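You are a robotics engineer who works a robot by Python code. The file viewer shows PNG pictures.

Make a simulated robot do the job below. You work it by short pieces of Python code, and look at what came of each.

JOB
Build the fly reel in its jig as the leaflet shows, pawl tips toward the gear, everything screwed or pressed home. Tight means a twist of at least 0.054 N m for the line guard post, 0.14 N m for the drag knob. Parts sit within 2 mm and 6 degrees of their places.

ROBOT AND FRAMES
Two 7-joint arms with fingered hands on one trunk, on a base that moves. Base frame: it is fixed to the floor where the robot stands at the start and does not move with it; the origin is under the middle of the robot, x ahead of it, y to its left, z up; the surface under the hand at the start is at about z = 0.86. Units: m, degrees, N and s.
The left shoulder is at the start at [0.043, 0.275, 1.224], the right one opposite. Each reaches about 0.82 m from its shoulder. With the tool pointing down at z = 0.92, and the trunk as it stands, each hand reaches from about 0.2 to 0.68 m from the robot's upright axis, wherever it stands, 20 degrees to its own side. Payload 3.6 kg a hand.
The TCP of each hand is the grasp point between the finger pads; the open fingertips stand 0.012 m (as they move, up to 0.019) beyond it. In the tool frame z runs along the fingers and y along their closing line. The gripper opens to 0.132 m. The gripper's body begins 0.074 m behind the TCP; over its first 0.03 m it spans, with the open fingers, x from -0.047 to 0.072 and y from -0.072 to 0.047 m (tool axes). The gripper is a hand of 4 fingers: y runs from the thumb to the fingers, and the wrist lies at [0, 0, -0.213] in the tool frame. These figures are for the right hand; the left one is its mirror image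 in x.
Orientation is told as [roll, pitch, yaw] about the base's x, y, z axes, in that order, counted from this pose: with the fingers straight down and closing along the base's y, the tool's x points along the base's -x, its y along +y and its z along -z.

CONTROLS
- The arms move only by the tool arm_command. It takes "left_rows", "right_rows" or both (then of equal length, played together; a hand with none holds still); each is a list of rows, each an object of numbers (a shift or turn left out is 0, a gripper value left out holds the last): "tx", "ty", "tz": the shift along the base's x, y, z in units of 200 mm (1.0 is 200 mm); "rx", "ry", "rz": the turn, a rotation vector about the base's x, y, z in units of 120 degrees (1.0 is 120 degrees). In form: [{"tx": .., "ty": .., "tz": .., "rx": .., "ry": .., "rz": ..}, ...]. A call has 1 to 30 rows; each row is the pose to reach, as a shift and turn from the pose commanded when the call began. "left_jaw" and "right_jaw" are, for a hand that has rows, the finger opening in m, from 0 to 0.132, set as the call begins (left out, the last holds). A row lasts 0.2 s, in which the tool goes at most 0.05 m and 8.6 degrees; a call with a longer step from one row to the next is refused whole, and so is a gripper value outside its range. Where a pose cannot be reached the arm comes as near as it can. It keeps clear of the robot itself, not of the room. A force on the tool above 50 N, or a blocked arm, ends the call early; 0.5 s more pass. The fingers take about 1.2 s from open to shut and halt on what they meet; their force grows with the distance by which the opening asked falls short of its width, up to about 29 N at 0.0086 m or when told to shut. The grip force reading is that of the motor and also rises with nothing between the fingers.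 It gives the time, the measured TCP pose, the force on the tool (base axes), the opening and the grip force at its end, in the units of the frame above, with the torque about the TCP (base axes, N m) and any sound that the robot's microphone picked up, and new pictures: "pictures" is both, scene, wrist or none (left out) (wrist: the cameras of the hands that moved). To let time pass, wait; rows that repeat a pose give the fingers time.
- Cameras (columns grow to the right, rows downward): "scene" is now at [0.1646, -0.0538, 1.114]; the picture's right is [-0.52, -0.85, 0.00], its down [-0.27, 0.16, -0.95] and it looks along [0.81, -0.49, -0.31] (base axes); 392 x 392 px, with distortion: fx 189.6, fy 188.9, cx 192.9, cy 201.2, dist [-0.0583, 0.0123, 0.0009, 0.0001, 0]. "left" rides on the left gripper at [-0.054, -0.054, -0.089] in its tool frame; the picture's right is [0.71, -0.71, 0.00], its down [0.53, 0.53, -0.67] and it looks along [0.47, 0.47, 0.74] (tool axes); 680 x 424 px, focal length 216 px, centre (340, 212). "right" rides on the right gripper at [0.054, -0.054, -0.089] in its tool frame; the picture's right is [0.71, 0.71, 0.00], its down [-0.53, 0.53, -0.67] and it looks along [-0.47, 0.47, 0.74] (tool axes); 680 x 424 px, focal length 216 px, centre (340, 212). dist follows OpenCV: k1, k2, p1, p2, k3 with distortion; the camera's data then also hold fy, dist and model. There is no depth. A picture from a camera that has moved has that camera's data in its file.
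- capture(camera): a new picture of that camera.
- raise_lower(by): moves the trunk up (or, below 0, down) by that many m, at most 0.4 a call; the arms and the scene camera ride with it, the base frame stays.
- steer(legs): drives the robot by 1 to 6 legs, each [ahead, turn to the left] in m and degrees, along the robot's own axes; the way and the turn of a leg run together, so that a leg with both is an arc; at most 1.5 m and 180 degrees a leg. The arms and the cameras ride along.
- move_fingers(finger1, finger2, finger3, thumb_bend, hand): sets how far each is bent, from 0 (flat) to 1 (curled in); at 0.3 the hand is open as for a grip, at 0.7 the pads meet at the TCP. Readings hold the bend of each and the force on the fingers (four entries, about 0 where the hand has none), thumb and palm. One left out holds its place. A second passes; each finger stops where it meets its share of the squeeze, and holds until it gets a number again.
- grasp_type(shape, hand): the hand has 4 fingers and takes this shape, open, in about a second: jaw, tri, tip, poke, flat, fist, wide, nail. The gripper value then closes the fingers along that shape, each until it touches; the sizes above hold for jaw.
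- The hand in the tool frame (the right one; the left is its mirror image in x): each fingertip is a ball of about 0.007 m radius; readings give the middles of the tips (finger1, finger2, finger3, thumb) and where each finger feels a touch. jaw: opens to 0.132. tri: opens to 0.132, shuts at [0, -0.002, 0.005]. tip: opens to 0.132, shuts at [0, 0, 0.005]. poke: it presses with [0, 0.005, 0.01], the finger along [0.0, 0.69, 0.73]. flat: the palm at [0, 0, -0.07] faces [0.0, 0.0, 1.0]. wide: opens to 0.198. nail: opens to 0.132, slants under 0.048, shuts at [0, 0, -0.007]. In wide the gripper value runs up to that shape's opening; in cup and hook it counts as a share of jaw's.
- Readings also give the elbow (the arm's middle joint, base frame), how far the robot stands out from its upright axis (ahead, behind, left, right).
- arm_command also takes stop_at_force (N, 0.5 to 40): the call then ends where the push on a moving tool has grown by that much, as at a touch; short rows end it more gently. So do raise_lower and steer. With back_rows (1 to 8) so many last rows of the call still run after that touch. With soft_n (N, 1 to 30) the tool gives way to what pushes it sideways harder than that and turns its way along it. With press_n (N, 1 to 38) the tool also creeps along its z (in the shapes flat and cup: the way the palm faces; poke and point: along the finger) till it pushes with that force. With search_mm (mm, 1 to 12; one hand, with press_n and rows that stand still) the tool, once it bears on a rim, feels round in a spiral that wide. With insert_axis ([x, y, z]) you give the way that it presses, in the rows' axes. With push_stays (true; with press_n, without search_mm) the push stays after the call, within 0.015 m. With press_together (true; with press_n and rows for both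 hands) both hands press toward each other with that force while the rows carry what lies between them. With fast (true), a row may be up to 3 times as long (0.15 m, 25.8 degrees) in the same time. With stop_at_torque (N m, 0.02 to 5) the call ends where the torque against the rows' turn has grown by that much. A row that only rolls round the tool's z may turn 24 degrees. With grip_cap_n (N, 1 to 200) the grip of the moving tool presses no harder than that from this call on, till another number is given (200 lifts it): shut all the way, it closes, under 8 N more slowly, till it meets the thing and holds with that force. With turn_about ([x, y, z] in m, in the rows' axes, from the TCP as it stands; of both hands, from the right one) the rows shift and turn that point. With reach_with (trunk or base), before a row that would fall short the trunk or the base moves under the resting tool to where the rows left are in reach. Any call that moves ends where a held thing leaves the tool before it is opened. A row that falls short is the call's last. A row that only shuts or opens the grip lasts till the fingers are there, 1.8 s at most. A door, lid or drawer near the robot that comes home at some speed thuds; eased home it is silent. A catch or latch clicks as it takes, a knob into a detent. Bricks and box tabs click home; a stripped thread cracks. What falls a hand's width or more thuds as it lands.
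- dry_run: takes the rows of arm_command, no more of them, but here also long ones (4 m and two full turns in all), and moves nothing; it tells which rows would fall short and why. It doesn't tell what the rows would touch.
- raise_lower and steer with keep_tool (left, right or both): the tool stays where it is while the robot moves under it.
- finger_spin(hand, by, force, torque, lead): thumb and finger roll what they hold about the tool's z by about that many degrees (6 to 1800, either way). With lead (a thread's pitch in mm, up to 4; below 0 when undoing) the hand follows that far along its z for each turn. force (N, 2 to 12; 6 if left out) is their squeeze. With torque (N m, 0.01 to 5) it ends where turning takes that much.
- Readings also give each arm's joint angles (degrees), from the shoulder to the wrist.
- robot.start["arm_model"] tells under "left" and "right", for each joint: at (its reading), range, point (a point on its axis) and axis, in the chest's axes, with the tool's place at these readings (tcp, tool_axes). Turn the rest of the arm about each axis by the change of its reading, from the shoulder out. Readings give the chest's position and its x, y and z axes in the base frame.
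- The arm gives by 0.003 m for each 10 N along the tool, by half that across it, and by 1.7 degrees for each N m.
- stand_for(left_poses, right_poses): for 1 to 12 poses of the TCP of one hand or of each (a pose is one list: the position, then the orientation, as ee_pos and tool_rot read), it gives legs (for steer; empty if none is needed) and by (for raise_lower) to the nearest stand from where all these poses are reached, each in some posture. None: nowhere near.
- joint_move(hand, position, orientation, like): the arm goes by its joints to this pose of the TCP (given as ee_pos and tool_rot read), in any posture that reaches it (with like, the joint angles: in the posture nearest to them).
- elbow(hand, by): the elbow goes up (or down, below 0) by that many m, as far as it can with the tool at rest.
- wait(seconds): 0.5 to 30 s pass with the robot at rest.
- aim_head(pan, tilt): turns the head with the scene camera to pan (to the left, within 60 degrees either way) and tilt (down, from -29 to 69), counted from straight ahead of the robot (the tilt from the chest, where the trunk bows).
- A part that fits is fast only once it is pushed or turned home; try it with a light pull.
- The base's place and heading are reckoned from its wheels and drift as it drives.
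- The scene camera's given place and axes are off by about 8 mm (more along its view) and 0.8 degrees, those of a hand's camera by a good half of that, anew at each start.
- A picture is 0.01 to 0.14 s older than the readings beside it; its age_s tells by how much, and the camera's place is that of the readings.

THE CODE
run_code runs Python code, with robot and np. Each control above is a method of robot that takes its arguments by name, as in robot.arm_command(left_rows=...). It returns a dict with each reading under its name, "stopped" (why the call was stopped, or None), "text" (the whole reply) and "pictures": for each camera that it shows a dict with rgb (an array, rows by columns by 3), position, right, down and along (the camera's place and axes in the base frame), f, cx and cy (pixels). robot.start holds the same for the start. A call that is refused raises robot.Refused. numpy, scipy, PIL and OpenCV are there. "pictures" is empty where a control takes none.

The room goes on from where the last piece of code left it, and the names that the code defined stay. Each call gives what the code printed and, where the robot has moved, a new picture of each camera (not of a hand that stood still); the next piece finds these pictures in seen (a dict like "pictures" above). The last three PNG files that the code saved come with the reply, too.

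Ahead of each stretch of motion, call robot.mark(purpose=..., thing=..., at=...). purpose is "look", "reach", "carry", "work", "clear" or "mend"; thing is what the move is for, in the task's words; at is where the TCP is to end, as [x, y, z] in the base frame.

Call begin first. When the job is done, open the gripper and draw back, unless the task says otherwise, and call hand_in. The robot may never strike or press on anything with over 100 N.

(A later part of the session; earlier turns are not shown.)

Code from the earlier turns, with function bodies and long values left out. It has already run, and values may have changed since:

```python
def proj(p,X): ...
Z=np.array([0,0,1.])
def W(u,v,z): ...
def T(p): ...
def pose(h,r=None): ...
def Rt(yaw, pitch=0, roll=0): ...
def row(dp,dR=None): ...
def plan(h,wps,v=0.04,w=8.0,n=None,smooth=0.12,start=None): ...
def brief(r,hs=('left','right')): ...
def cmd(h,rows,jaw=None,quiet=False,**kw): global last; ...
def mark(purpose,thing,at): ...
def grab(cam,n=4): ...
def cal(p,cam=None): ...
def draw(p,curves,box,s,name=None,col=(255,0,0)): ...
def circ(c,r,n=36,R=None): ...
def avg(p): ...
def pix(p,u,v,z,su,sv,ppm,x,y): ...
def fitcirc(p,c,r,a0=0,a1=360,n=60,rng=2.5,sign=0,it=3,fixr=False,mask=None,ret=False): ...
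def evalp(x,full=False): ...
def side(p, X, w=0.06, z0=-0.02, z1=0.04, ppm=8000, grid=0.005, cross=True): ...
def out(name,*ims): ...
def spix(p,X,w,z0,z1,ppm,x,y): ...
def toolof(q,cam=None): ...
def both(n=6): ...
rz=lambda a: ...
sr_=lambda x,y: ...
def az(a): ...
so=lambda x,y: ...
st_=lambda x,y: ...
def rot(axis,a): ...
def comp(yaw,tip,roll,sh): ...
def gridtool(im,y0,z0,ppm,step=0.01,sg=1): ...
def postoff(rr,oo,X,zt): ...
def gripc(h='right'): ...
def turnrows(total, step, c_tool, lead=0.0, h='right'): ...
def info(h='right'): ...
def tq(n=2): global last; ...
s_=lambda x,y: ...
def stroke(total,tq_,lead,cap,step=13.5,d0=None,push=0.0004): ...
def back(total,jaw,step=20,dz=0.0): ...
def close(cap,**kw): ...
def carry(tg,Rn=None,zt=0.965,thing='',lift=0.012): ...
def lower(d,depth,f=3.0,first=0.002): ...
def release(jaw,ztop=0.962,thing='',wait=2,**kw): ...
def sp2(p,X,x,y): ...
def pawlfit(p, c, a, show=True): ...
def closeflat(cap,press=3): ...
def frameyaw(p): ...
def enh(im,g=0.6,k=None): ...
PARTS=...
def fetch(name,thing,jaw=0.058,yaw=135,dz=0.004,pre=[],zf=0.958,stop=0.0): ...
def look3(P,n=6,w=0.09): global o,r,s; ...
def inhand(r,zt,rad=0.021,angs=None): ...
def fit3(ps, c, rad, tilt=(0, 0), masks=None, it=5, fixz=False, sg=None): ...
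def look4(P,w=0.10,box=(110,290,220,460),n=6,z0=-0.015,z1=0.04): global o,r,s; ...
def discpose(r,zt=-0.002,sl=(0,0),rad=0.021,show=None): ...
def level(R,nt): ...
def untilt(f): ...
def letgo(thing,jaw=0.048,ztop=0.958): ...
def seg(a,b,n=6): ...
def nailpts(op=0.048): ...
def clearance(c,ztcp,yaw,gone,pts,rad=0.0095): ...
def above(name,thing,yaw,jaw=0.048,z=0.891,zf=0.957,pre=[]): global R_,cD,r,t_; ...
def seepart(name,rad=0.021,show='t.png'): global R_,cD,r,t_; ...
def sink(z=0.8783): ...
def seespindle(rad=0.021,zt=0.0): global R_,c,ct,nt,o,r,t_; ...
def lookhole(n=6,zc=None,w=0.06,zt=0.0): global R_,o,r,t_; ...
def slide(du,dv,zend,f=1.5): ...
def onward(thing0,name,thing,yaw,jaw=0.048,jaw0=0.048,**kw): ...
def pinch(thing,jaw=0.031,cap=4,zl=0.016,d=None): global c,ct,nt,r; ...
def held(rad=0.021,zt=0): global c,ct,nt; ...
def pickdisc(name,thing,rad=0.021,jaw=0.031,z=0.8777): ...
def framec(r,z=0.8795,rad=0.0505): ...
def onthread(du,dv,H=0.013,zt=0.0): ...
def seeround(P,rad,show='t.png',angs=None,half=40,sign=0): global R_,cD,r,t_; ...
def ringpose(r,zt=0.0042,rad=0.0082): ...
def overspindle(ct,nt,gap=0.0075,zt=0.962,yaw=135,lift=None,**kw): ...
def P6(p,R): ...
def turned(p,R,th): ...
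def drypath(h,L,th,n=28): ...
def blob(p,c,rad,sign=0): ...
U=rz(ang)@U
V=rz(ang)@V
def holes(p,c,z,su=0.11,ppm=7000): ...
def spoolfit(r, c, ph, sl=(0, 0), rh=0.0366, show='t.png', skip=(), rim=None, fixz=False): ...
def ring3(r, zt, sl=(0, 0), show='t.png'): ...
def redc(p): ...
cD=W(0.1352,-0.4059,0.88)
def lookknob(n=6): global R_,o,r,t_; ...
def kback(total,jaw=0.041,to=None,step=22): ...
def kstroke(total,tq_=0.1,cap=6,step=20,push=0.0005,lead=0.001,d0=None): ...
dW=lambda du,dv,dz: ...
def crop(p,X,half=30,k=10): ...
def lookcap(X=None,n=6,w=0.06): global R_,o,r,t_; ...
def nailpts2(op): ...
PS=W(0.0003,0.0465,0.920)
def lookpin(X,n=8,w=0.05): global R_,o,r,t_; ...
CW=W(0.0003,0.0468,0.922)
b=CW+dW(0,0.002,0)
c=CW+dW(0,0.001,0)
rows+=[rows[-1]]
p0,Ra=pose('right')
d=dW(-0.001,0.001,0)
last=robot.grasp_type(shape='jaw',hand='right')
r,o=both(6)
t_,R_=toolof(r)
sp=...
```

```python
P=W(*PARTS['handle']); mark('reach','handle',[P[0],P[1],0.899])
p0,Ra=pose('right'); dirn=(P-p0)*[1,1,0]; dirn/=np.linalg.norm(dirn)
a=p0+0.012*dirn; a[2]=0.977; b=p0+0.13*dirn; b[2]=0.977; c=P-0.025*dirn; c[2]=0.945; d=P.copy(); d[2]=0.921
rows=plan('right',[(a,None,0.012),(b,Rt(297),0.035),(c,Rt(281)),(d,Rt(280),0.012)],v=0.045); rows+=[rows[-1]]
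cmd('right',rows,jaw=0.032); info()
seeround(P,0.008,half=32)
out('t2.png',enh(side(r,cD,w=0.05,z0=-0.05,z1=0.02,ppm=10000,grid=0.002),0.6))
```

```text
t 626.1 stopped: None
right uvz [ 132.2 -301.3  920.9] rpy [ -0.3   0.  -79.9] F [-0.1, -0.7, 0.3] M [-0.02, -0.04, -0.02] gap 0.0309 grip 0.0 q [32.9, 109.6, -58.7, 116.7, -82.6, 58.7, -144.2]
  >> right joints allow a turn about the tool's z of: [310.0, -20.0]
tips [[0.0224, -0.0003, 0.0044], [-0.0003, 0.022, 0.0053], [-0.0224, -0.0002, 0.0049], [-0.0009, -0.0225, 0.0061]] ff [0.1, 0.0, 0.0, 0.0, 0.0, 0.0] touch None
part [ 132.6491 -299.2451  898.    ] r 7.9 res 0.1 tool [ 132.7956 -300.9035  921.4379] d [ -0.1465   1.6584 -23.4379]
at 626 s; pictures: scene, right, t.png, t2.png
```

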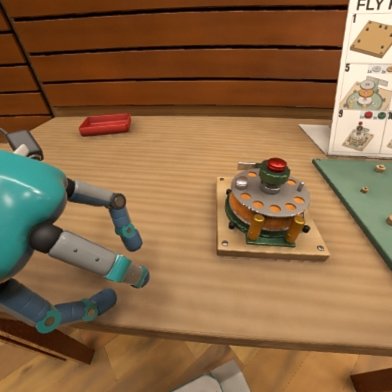

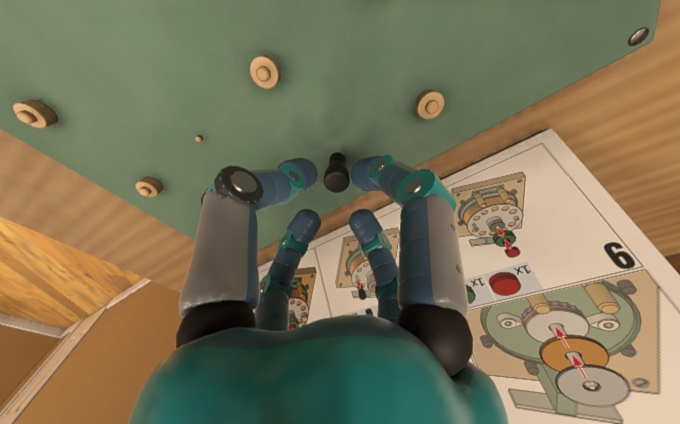

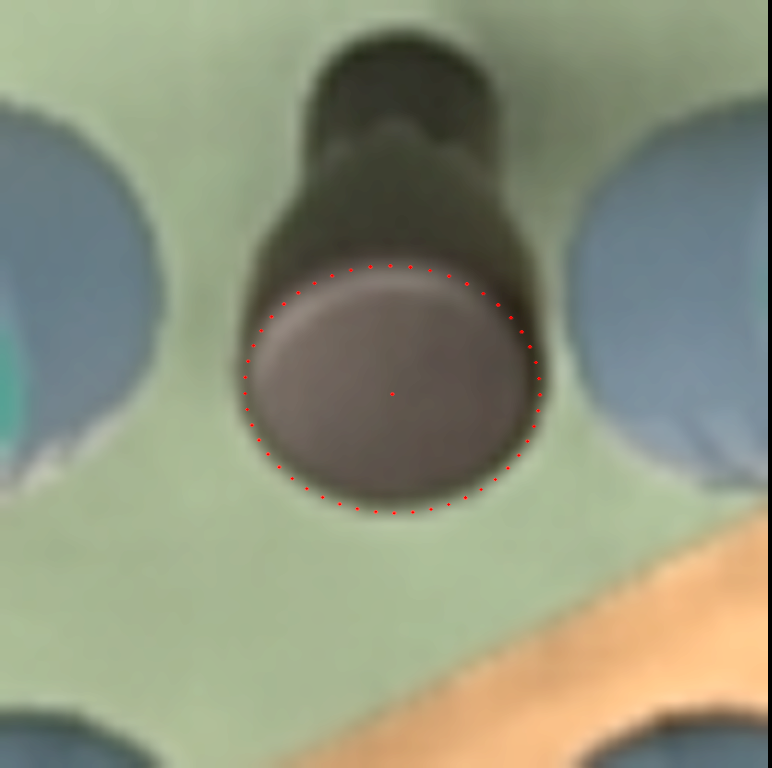

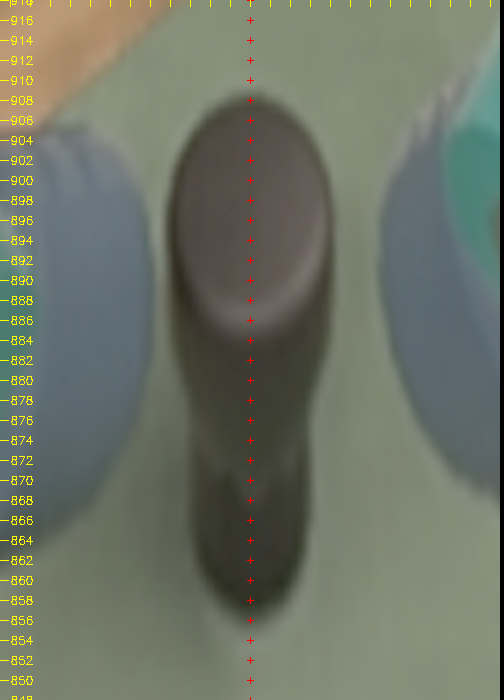

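```python
d=(cD-t_)*[1,1,0]*0.8; H=0.9211-0.8990
cmd('right',[row(d*0.8-0.25*H*Z),row(d-0.6*H*Z),row(d-0.9*H*Z),row(d-H*Z),row(d-H*Z)]); info()
seeround(P,0.008,half=32)
def hbottom(r,X,rad=0.0057,show=None):
    # near half of the handle's bottom edge
    az=np.degrees(np.arctan2((r['position']-X)@V,(r['position']-X)@U))
    c_,r_,e_=fitcirc(r,X,rad,a0=np.arange(az-85,az+86,5),rng=3,it=5); return c_,r_,e_
c_,r_,e_=hbottom(r,cD-0.030*Z); print('bottom',T(c_)*1000,r_,e_,R_.T@(c_-t_)*1000)
r_h0=r
```

```text
t 627.1 stopped: None
right uvz [ 133.5 -298.9  900.4] rpy [ -0.3   0.  -79.9] F [-0.4, -0.3, -0.3] M [0.0, 0.01, 0.01] gap 0.0309 grip 0.0 q [31.6, 106.9, -59.5, 115.8, -85.7, 57.2, -142.6]
  >> right joints allow a turn about the tool's z of: [310.0, -30.0]
tips [[0.0224, -0.0003, 0.0044], [-0.0003, 0.022, 0.0053], [-0.0224, -0.0002, 0.0049], [-0.0009, -0.0225, 0.0061]] ff [0.1, 0.0, 0.0, 0.0, 0.0, 0.0] touch None
part [ 133.999  -299.4741  898.    ] r 8.07 res 0.09 tool [ 133.6945 -298.9663  900.8732] d [ 0.3045 -0.5078 -2.8732]
bottom [ 133.7447 -299.5273  868.    ] 0.005981388831010413 0.049674172134798154 [-0.5599  0.1469 32.873 ]
at 627 s; pictures: scene, right, t.png
```

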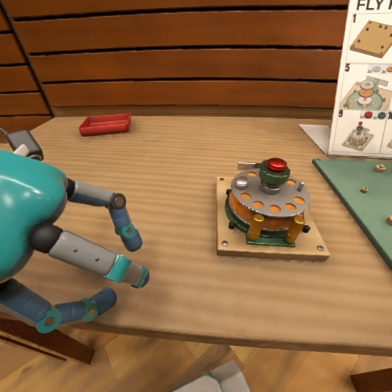

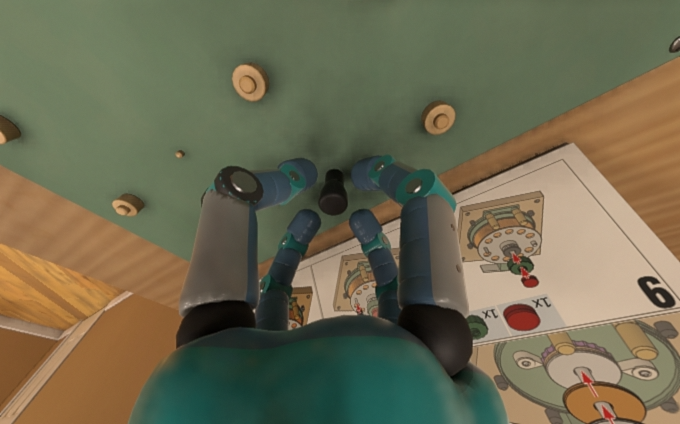

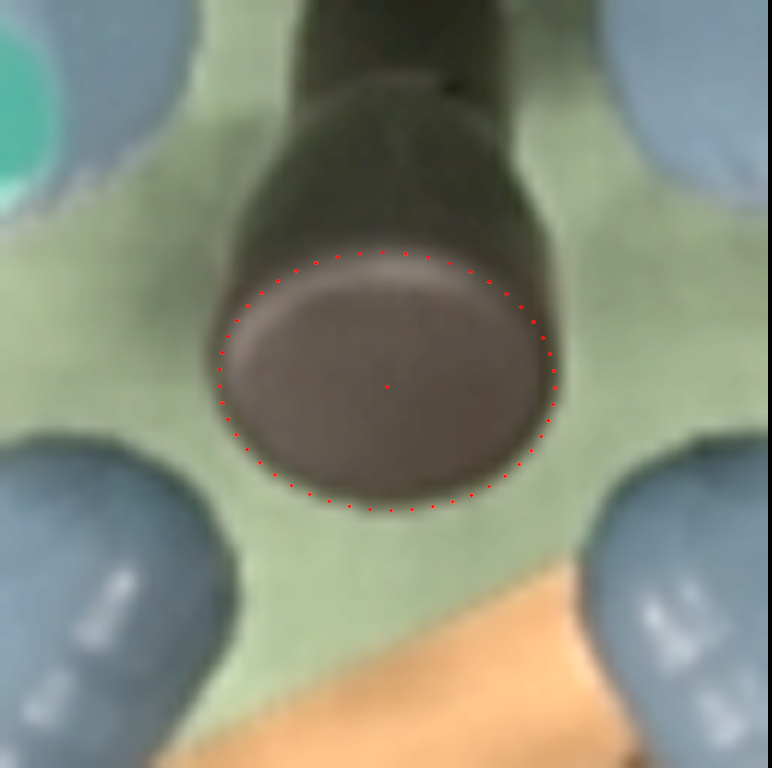

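```python
cmd('right',[row(-0.0017*Z)]*4,jaw=0.010,grip_cap_n=7); info()
ff=last['right_finger forces']
if min(ff[0],ff[1],ff[2],ff[4])<1.5:
    cmd('right',[row(0*Z)]*2); info(); ff=last['right_finger forces']
PL=W(-0.0003,-0.0245,0.927)
if min(ff[0],ff[1],ff[2],ff[4])>=1.5:
    mark('carry','handle',[PL[0],PL[1],0.943])
    cmd('right',[row(z*0.018*Z) for z in (0.1,0.28,0.6,1)]); info()
r=cal(grab('right',8)); t_,R_=toolof(r)
seeround(t_-0.0012*Z,0.008,half=45)
c_,r_,e_=hbottom(r,t_-0.0312*Z,0.006); print('top',R_.T@(cD-t_)*1000,'bottom',r_,e_,R_.T@(c_-t_)*1000)
```

```text
t 628.4 stopped: None
right uvz [ 132.3 -298.9  899. ] rpy [ -0.3   0.  -79.9] F [-0.6, -0.4, -0.2] M [0.02, 0.0, 0.0] gap 0.0151 grip 6.3 q [31.5, 106.6, -59.6, 115.6, -86.0, 57.1, -142.5]
  >> right joints allow a turn about the tool's z of: [310.0, -30.0]
tips [[0.012, 0.0001, 0.0043], [0.0003, 0.0132, 0.0041], [-0.0147, -0.0005, 0.0039], [0.0008, -0.013, 0.0053]] ff [5.1, 4.9, 4.8, 0.1, 5.3, 0.0] touch [[0.0077, 0.0003, 0.0045], [0.0006, 0.0089, 0.004], [-0.0093, -0.0001, 0.0038], [0.0, -0.0075, 0.0052]]
t 629.7 stopped: None
right uvz [ 133.6 -297.9  917.7] rpy [ -0.3   0.  -79.9] F [-1.1, 0.4, -0.2] M [0.02, -0.01, 0.01] gap 0.0152 grip 7.2 q [32.5, 108.6, -58.4, 116.5, -83.5, 58.8, -143.4]
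  >> right joints allow a turn about the tool's z of: [310.0, -30.0]
tips [[0.012, 0.0001, 0.0043], [0.0003, 0.0132, 0.0041], [-0.0147, -0.0005, 0.0039], [0.0008, -0.013, 0.0053]] ff [5.3, 5.5, 5.1, 0.0, 5.7, 0.1] touch [[0.0086, 0.0008, 0.0051], [0.0005, 0.0083, 0.004], [-0.009, -0.0007, 0.0048], [0.0005, -0.0079, 0.0044]]
part [ 135.5614 -299.8036  916.019 ] r 8.98 res 0.17 tool [ 133.6611 -298.4342  917.219 ] d [ 1.9004 -1.3694 -1.2   ]
top [-1.6847  1.6357  1.1886] bottom 0.0061603045079984525 0.03658230030565996 [-1.8978  2.0344 31.1866]
at 630 s; pictures: scene, right, t.png
```

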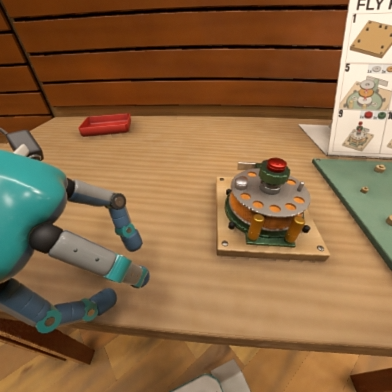

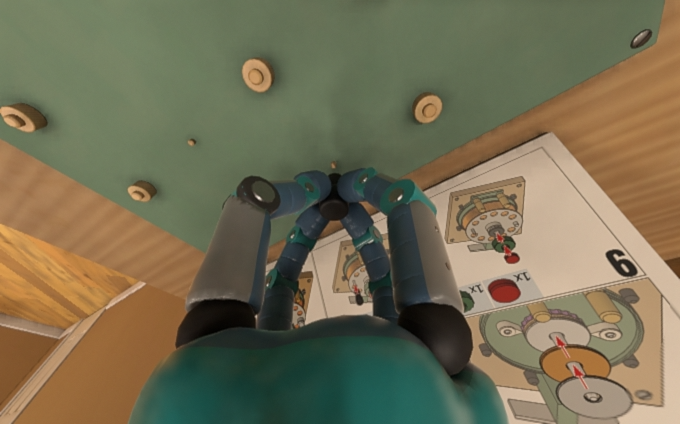

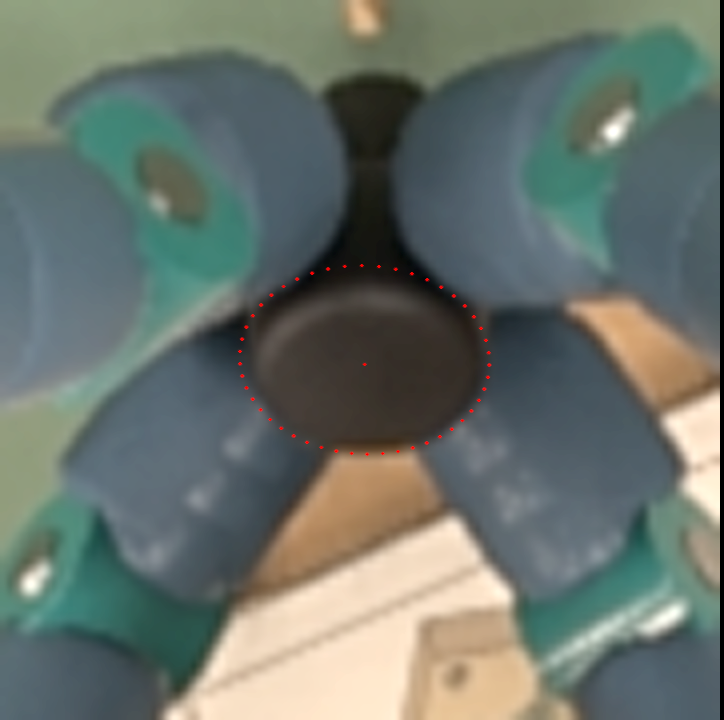

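```python
def hmodel(p,t,R,top_,bot_):
    # circles of the handle in the tool frame -> base
    a=np.array(top_)*1e-3; b=np.array(bot_)*1e-3; n=(b-a)/np.linalg.norm(b-a); e1=np.cross(n,[0,1,0]); e1/=np.linalg.norm(e1); e2=np.cross(n,e1)
    an=np.radians(np.arange(0,360,10)); Nn=np.outer(np.cos(an),e1)+np.outer(np.sin(an),e2)
    return [t+(c+rad*Nn)@R.T for c,rad in ((a,0.00807),(b,0.00598))]
t0,Rr0=toolof(r_h0)
box=np.array([300,160,370,232])
im0=enh(draw(r_h0,hmodel(r_h0,t0,Rr0,Rr0.T@(W(0.133999,-0.299474,0.898)-t0)*1000,(-0.56,0.147,32.87)),box,10),0.5)
im1=enh(draw(r,hmodel(r,t_,R_,(-1.35,0.6,1.1),(-1.7,1.7,31.1)),box,10),0.5)
out('t.png',im0,im1)
out('t2.png',enh(draw(r_h0,[],box,10),0.45),enh(draw(r,[],box,10),0.45))
```

```text
at 630 s; pictures: t.png, t2.png
```

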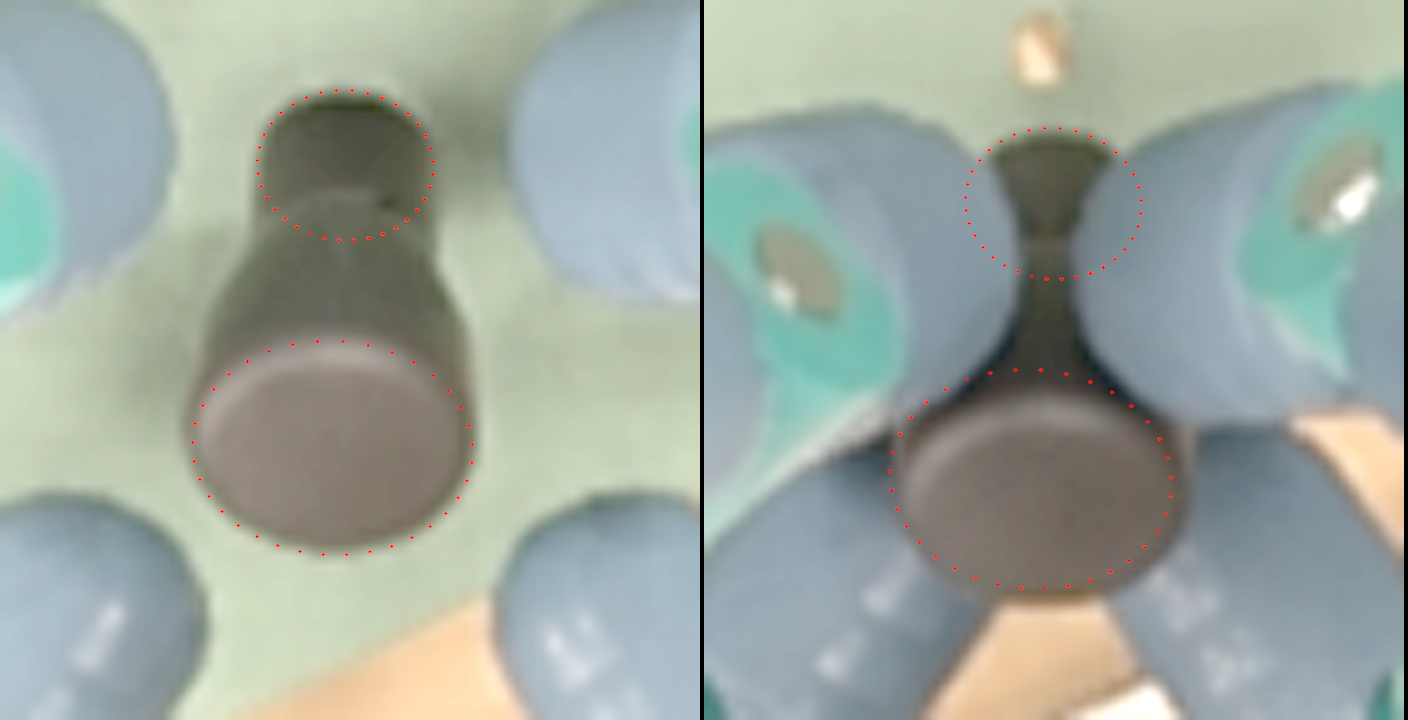

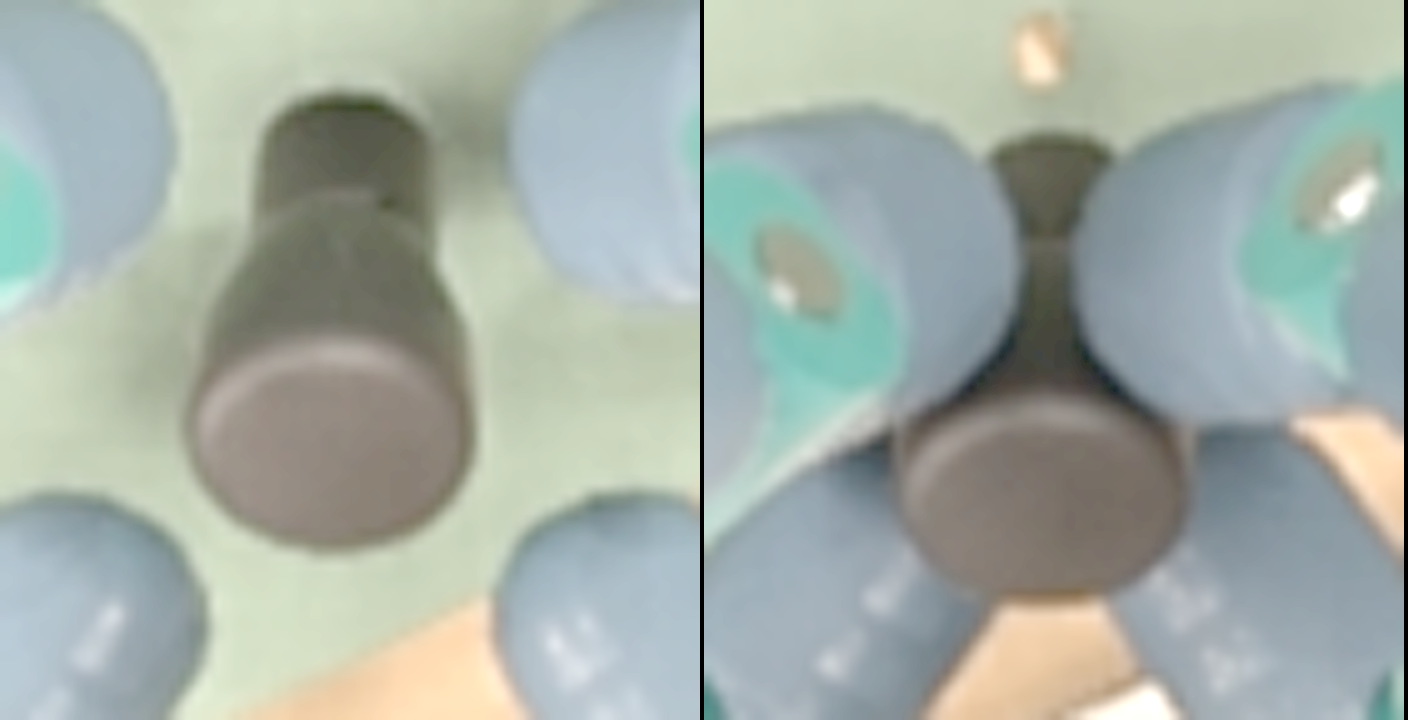

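```python
hb=np.array([-0.0015,0.0014,0.0306])
PL=sp[0]+0.036*(np.cos(np.radians(sp[2]))*U+np.sin(np.radians(sp[2]))*V); PL[2]=0.927; print(T(PL))
Rn=Rt(315); tg=PL+0.006*Z-Rn@hb
p0,Ra=pose('right'); dirn=(tg-p0)*[1,1,0]; dirn/=np.linalg.norm(dirn)
b=p0+0.01*dirn; b[2]=0.945; c=tg-0.07*dirn; c[2]=0.974; d=tg.copy(); d[2]=0.972
rows=plan('right',[(b,None,0.018),(c,Rn),(d,None,0.022),(tg,None,0.005)],v=0.04); rows+=[rows[-1]]
cmd('right',rows); info()
def lookhandle(n=8):
    global r,o,t_,R_,sp
    r,o=both(n); t_,R_=toolof(r); B=t_+R_@hb; print('tool',T(t_)*1000,'handle bottom',T(B)*1000)
    uv=proj(r,PL)[0].astype(int); box=np.array([uv[0]-35,uv[1]-35,uv[0]+35,uv[1]+45])
    X=PL.copy(); X[2]=0.912
    out('t.png',enh(draw(r,[circ(B,0.006,36),circ(X,0.0021,12),circ(PL,0.0021,12)],box,9),0.55),enh(draw(r,[],box,9),0.55))
    out('t3.png',enh(side(o,W(0.0003,-0.025,0.935),w=0.13,z0=-0.03,z1=0.035,ppm=8000,grid=0.005),0.8))
lookhandle()
sp2=spoolfit(r,W(0.0008,0.011,0.912),268,rh=0.036,show='t2.png',skip=(1,2,3,7,11),fixz=True)
```

```text
[-0.0003 -0.0244  0.927 ]
t 632.9 stopped: None
right uvz [ -2.2 -24.6 961.6] rpy [  0.1   0.1 -45. ] F [-0.5, -0.4, 0.0] M [-0.02, -0.01, 0.01] gap 0.0159 grip 7.1 q [60.9, 62.5, -58.4, 138.4, -96.5, 93.9, -111.6]
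  >> right joints allow a turn about the tool's z of: [280.0, -60.0]
tips [[0.012, 0.0001, 0.0043], [0.0003, 0.0132, 0.0041], [-0.0147, -0.0005, 0.0039], [-0.0004, -0.0119, 0.0041]] ff [5.3, 5.9, 5.0, 0.1, 5.8, 0.1] touch [[0.0075, -0.0001, 0.0046], [-0.0004, 0.0091, 0.004], [-0.0096, 0.0, 0.0041], [-0.0007, -0.0076, 0.0047]]
tool [ -2.0366 -24.1052 962.5645] handle bottom [ -0.0004 -24.0713 931.9634]
spool [  1.2273  10.9073 912.0013] tilt 0.18 high az 306 pin az 268.23 hole r 6.01 res 0.07 in tool [22.3218 26.9485 50.6821] [ 0.006  0.003 -1.   ]
at 633 s; pictures: scene, right, t.png, t3.png, t2.png
```

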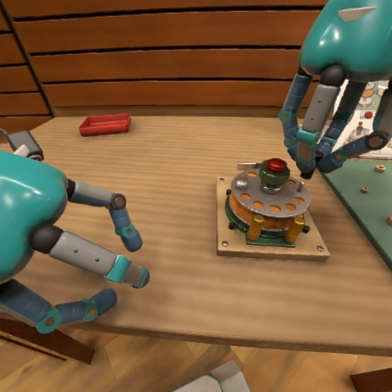

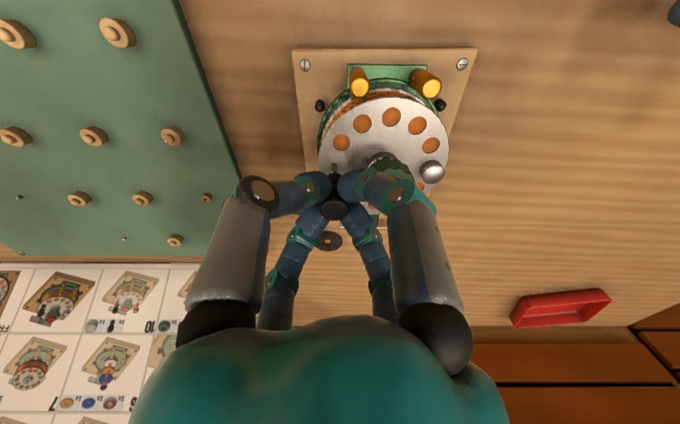

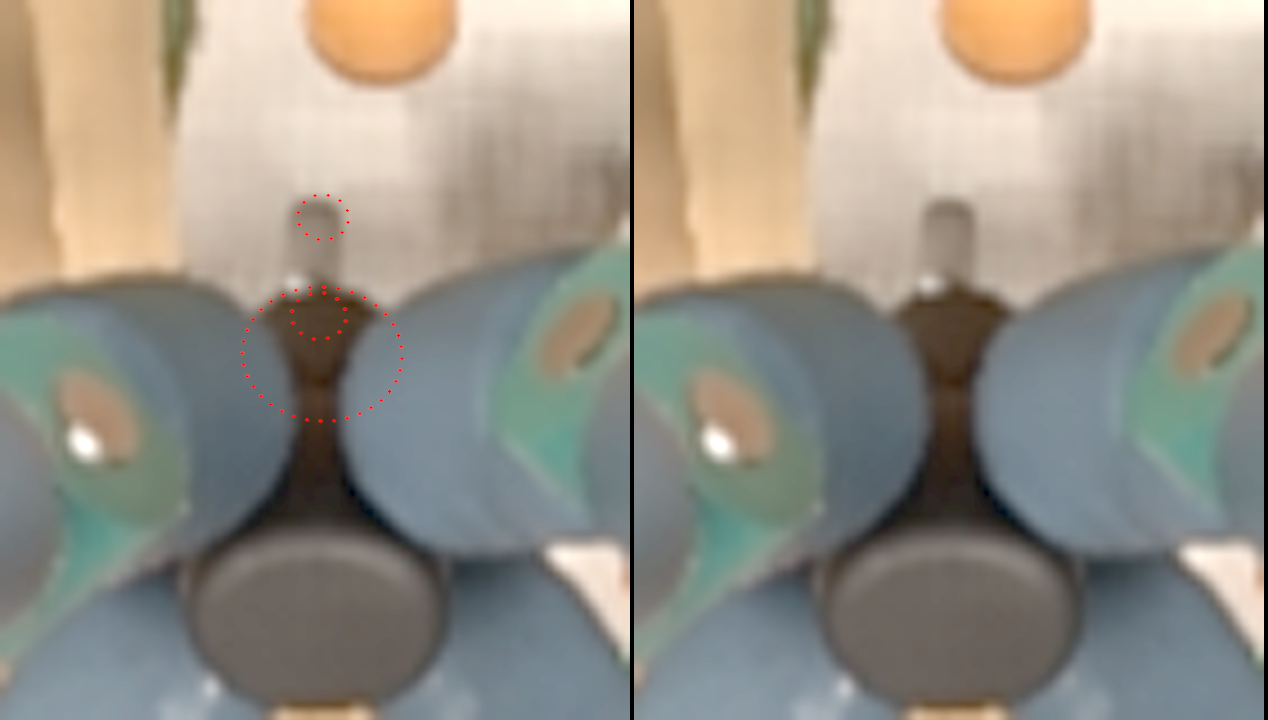

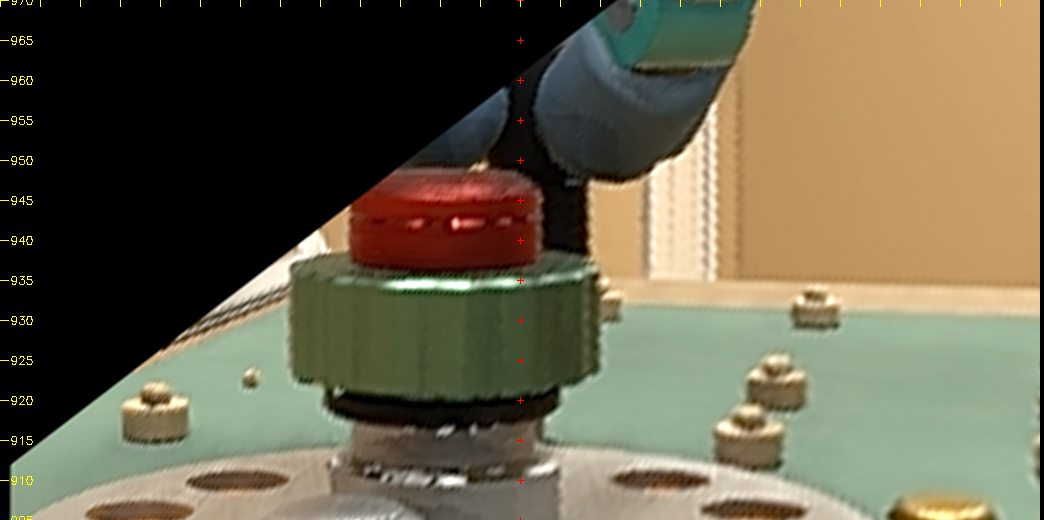

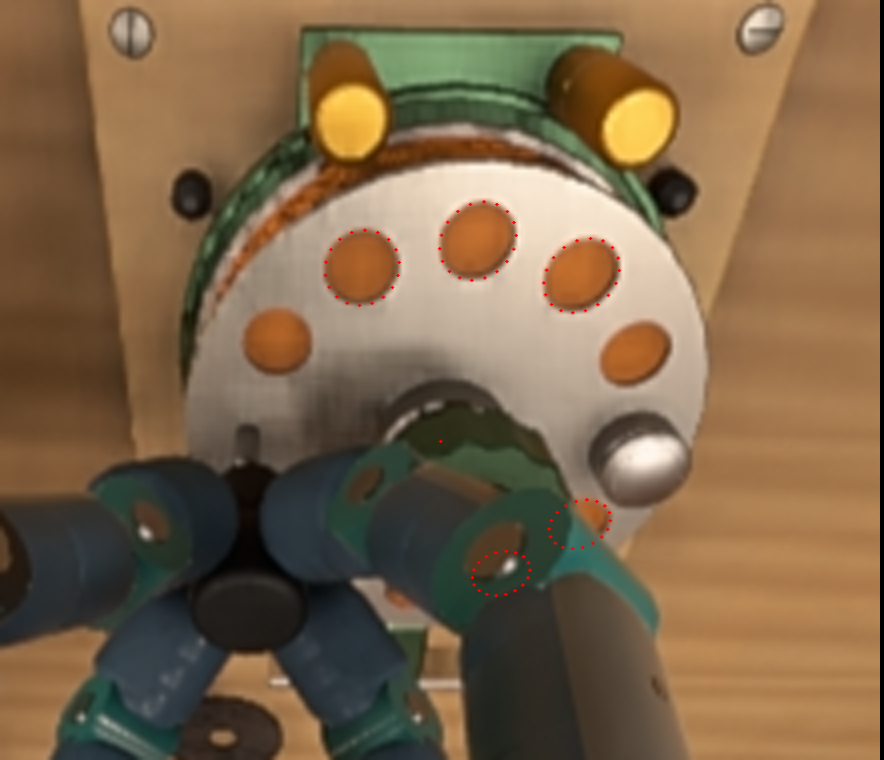

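```python
sp3=spoolfit(r,W(0.0008,0.011,0.912),268,rh=0.036,show=None,skip=(1,2,3,4,5),fixz=False)
spo=spoolfit(o,W(0.0008,0.011,0.9122),268,rh=0.036,show=None,skip=(),fixz=True)
pin_o=spo[0]+0.036*(np.cos(np.radians(spo[2]))*U+np.sin(np.radians(spo[2]))*V); pin_o[2]=0.94
pin_r=sp3[0]+0.036*(np.cos(np.radians(sp3[2]))*U+np.sin(np.radians(sp3[2]))*V)
print('pin by observer',T(pin_o)*1000,'by hand cam',T(pin_r)*1000)
sc_=grab('scene',10)
out('t.png',enh(side(o,pin_o,w=0.05,z0=-0.012,z1=0.024,ppm=16000,grid=0.002),0.5),enh(side(sc_,PL,w=0.05,z0=-0.02,z1=0.03,ppm=11500,grid=0.002,cross=False),0.8))
print(T(sc_['position']))
```

```text
spool [  1.1883  10.9037 912.0349] tilt 0.25 high az 264 pin az 268.24 hole r 6.01 res 0.08 in tool [22.3469 26.9184 50.6485] [ 0.006  0.006 -1.   ]
spool [  0.6029  11.3446 912.1819] tilt 0.09 high az 78 pin az 268.2 hole r 5.92 res 0.12 in tool [  91.396  -147.4157   84.3131] [ 0.383 -0.332 -0.862]
pin by observer [ -0.53   -24.6376 940.    ] by hand cam [  0.0816 -25.0792 912.0349]
[-0.2133  0.0766  1.0646]
at 633 s; pictures: t.png
```

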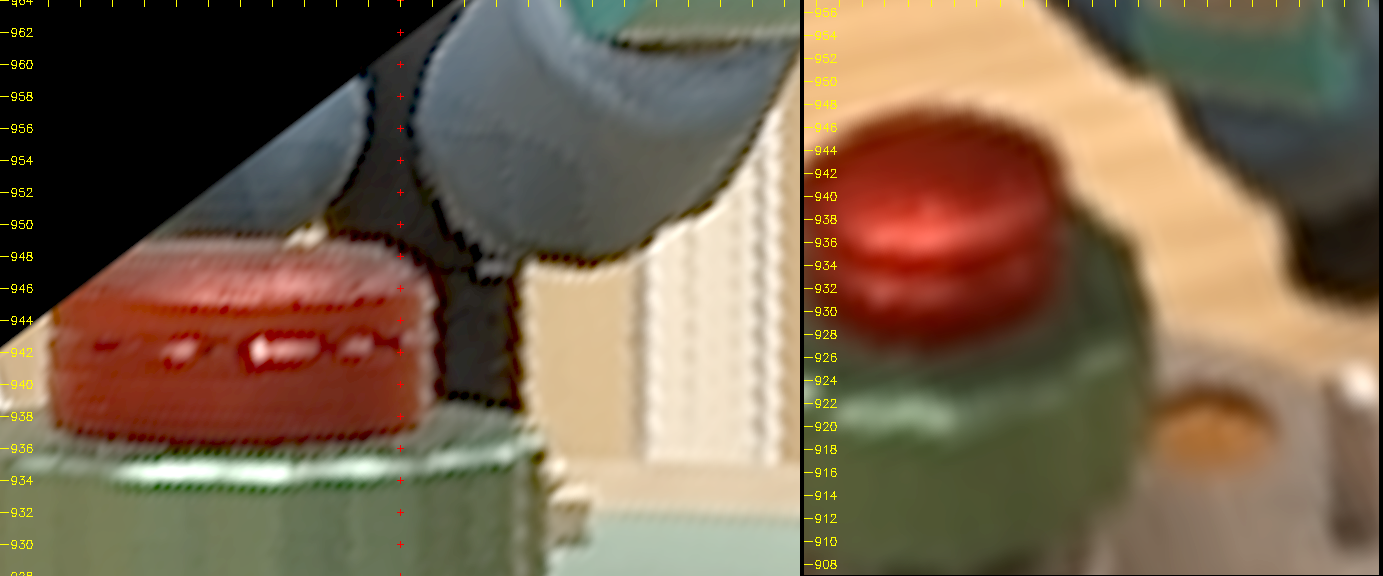

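```python
hb=np.array([-0.0003,0.0002,0.0286]); PL=pin_r.copy(); PL[2]=0.927
d=dW(0.0016,-0.0008,0)
cmd('right',[row(d*0.8-0.0015*Z),row(d-0.004*Z),row(d-0.0055*Z),row(d-0.0055*Z)]); info()
def lookh():
    global r,o,t_,R_
    r,o=both(8); t_,R_=toolof(r); B=t_+R_@hb
    s_=spoolfit(r,W(0.0008,0.011,0.912),268,rh=0.036,show=None,skip=(1,2,3,4,5),fixz=True); so=spoolfit(o,W(0.0008,0.011,0.9122),268,rh=0.036,show=None,fixz=True)
    pr=s_[0]+0.036*(np.cos(np.radians(s_[2]))*U+np.sin(np.radians(s_[2]))*V); po=so[0]+0.036*(np.cos(np.radians(so[2]))*U+np.sin(np.radians(so[2]))*V); po[2]=0.94
    print('tool',T(t_)*1000,'handle bottom',T(B)*1000,'pin',T(pr)*1000)
    uv=proj(r,B)[0].astype(int); box=np.array([uv[0]-30,uv[1]-28,uv[0]+30,uv[1]+44])
    out('t.png',enh(side(o,po,w=0.045,z0=-0.012,z1=0.024,ppm=16000,grid=0.002),0.5),enh(draw(r,[circ(B,0.006,36),circ(pr,0.0021,12)],box,8),0.55))
lookh()
```

```text
t 634.2 stopped: None
right uvz [ -1.2 -26.4 957.9] rpy [  0.1   0.1 -45. ] F [-0.2, 0.9, -1.0] M [-0.02, -0.03, 0.02] gap 0.016 grip 6.5 q [60.1, 62.7, -58.9, 138.2, -97.6, 93.5, -112.2]
  >> right joints allow a turn about the tool's z of: [280.0, -60.0]
tips [[0.012, 0.0001, 0.0043], [0.0003, 0.0132, 0.0041], [-0.0147, -0.0005, 0.0039], [-0.0004, -0.0119, 0.0041]] ff [5.3, 5.9, 5.4, 0.0, 5.9, 0.1] touch [[0.0082, -0.0001, 0.0051], [0.0001, 0.0085, 0.0044], [-0.009, -0.0005, 0.0039], [-0.0001, -0.0079, 0.0052]]
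spool [  0.6957  10.3929 912.0017] tilt 0.34 high az 216 pin az 268.27 hole r 6.02 res 0.08 in tool [24.4662 26.7571 45.0869] [ 0.001  0.008 -1.   ]
spool [  0.6342  11.3263 912.1889] tilt 0.1 high az 75 pin az 268.27 hole r 5.93 res 0.13 in tool [  91.3528 -147.3986   84.341 ] [ 0.383 -0.332 -0.862]
tool [ -0.947  -25.9788 956.9658] handle bottom [ -0.5876 -25.9531 928.3658] pin [ -0.3941 -25.5906 912.0017]
at 634 s; pictures: scene, right, t.png
```

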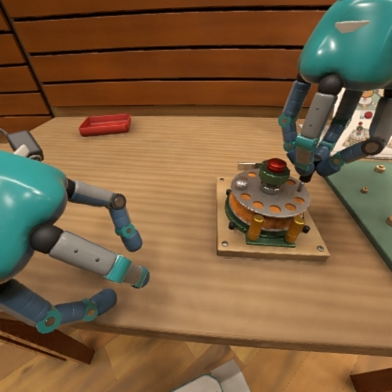

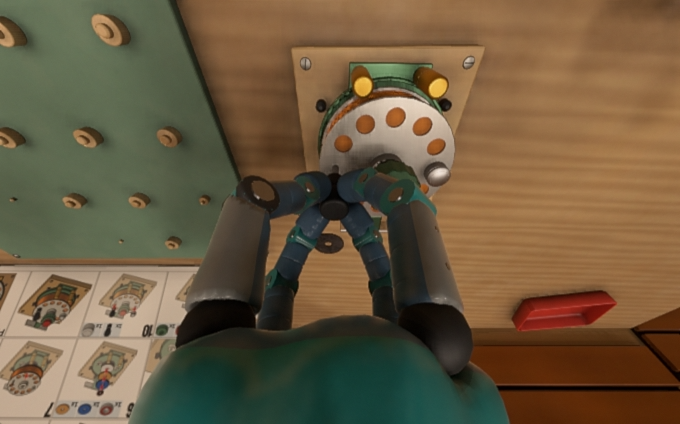

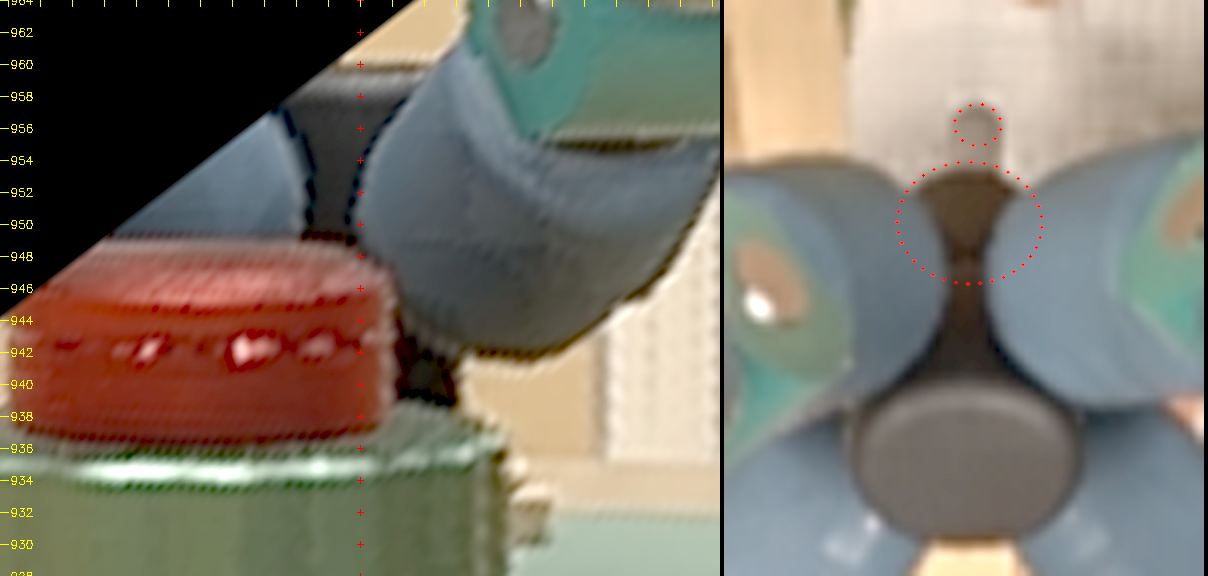

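```python
d=dW(0.0002,0.0003,0)
cmd('right',[row(d-z*1e-3*Z) for z in (1,2.5,4,6.5,9,11.5,12.5,12.5)],stop_at_force=2.5); info(); lookh()
```

```text
t 636.3 stopped: None
right uvz [ -1.  -24.7 944.8] rpy [  0.1   0.1 -45. ] F [-0.1, 0.1, 0.1] M [0.04, 0.02, -0.03] gap 0.0159 grip 6.6 q [58.6, 62.2, -60.2, 137.7, -100.1, 92.7, -112.7]
  >> right joints allow a turn about the tool's z of: [290.0, -60.0]
tips [[0.012, 0.0001, 0.0043], [0.0003, 0.0132, 0.0041], [-0.0135, 0.0001, 0.0034], [-0.0004, -0.0119, 0.0041]] ff [5.3, 6.0, 5.3, 0.0, 5.7, 0.0] touch [[0.0081, 0.0006, 0.0052], [0.0001, 0.0092, 0.0044], [-0.0087, 0.0006, 0.0041], [0.0005, -0.0077, 0.0042]]
spool [  0.4129  11.666  912.0019] tilt 0.52 high az 184 pin az 268.31 hole r 6.03 res 0.07 in tool [24.8617 26.6982 32.0625] [-0.003  0.009 -1.   ]
spool [  0.7242  11.0962 912.1879] tilt 0.09 high az 64 pin az 268.12 hole r 5.93 res 0.12 in tool [  91.5676 -147.5792   84.4488] [ 0.383 -0.332 -0.862]
tool [ -0.8334 -24.911  943.931 ] handle bottom [ -0.5059 -24.8762 915.3306] pin [ -0.6497 -24.3183 912.0019]
at 636 s; pictures: scene, right, t.png
```

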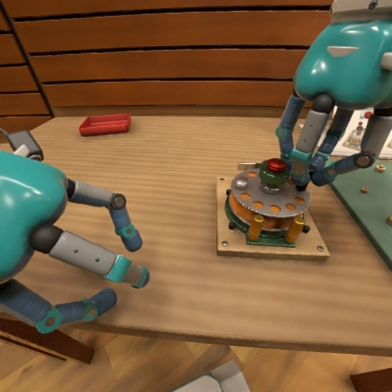

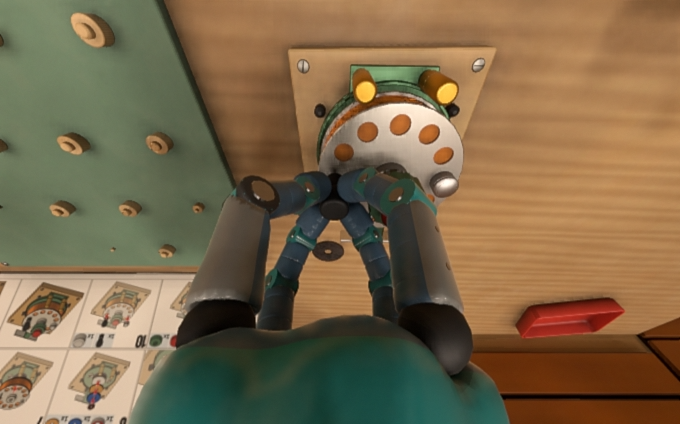

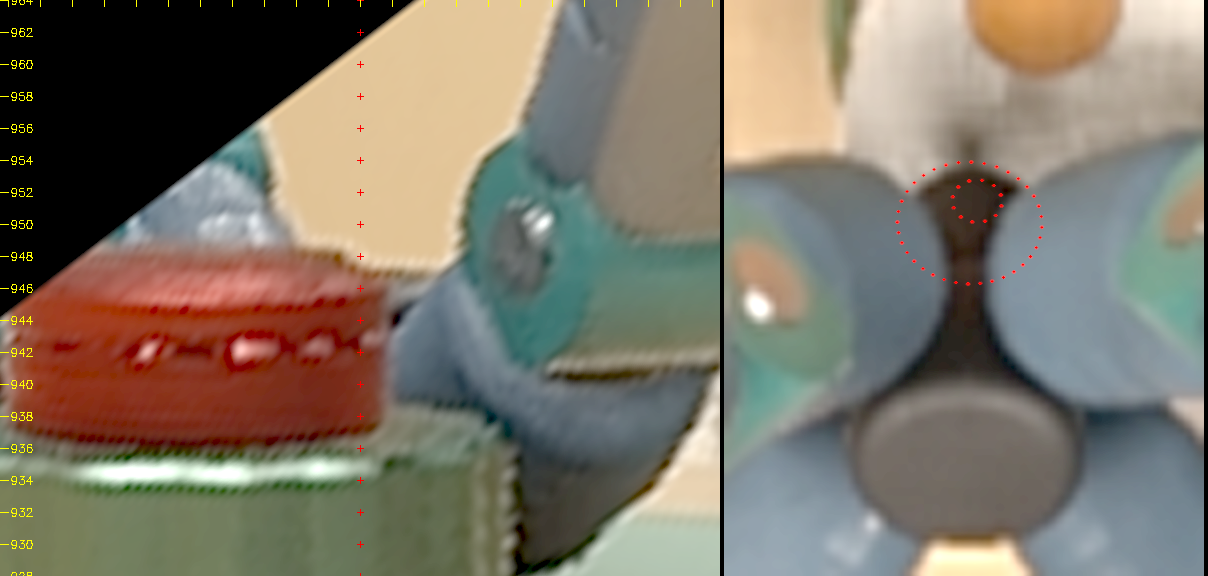

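```python
p0,_=pose('right'); mark('work','handle',p0-0.004*Z)
d=dW(0.0008,-0.0005,0)
cmd('right',[row(d*0.5-0.001*Z),row(d-0.002*Z)]+[row(d-0.003*Z)]*7,jaw=0.006,grip_cap_n=14,press_n=14); info(); print(last.get('right_mean force'),last.get('heard')); lookh()
```

```text
t 638.2 stopped: None
right uvz [ -0.2 -26.2 936.7] rpy [  0.4  -0.3 -44.9] F [-1.1, 0.1, 14.7] M [0.02, 0.0, 0.0] gap 0.0154 grip 14.1 q [57.9, 61.9, -61.0, 137.4, -101.8, 92.4, -113.0]
  >> right joints allow a turn about the tool's z of: [290.0, -60.0]
  >> heard: snap
tips [[0.0094, -0.0006, 0.0026], [0.0, 0.0107, 0.0027], [-0.0114, 0.001, 0.0029], [0.0, -0.0102, 0.0024]] ff [13.6, 13.8, 12.5, 0.0, 13.0, 0.0] touch [[0.0082, -0.0006, 0.0028], [0.0001, 0.0089, 0.0035], [-0.0094, 0.0002, 0.0026], [0.0002, -0.008, 0.0027]]
[-0.53, -0.82, 14.38] snap
spool [  1.2896  11.32   912.0021] tilt 2.78 high az 105 pin az 269.51 hole r 6.03 res 0.06 in tool [25.8355 26.8188 24.8747] [-0.046 -0.018 -0.999]
spool [ -1.0898  11.8669 912.1986] tilt 1.06 high az 332 pin az 271.88 hole r 4.13 res 0.76 in tool [  91.3936 -145.647    84.2634] [ 0.38  -0.314 -0.87 ]
tool [  0.474  -25.9482 936.819 ] handle bottom [  1.0329 -25.9781 908.2222] pin [  0.9787 -24.6786 912.0021]
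at 638 s; pictures: scene, right, t.png
```

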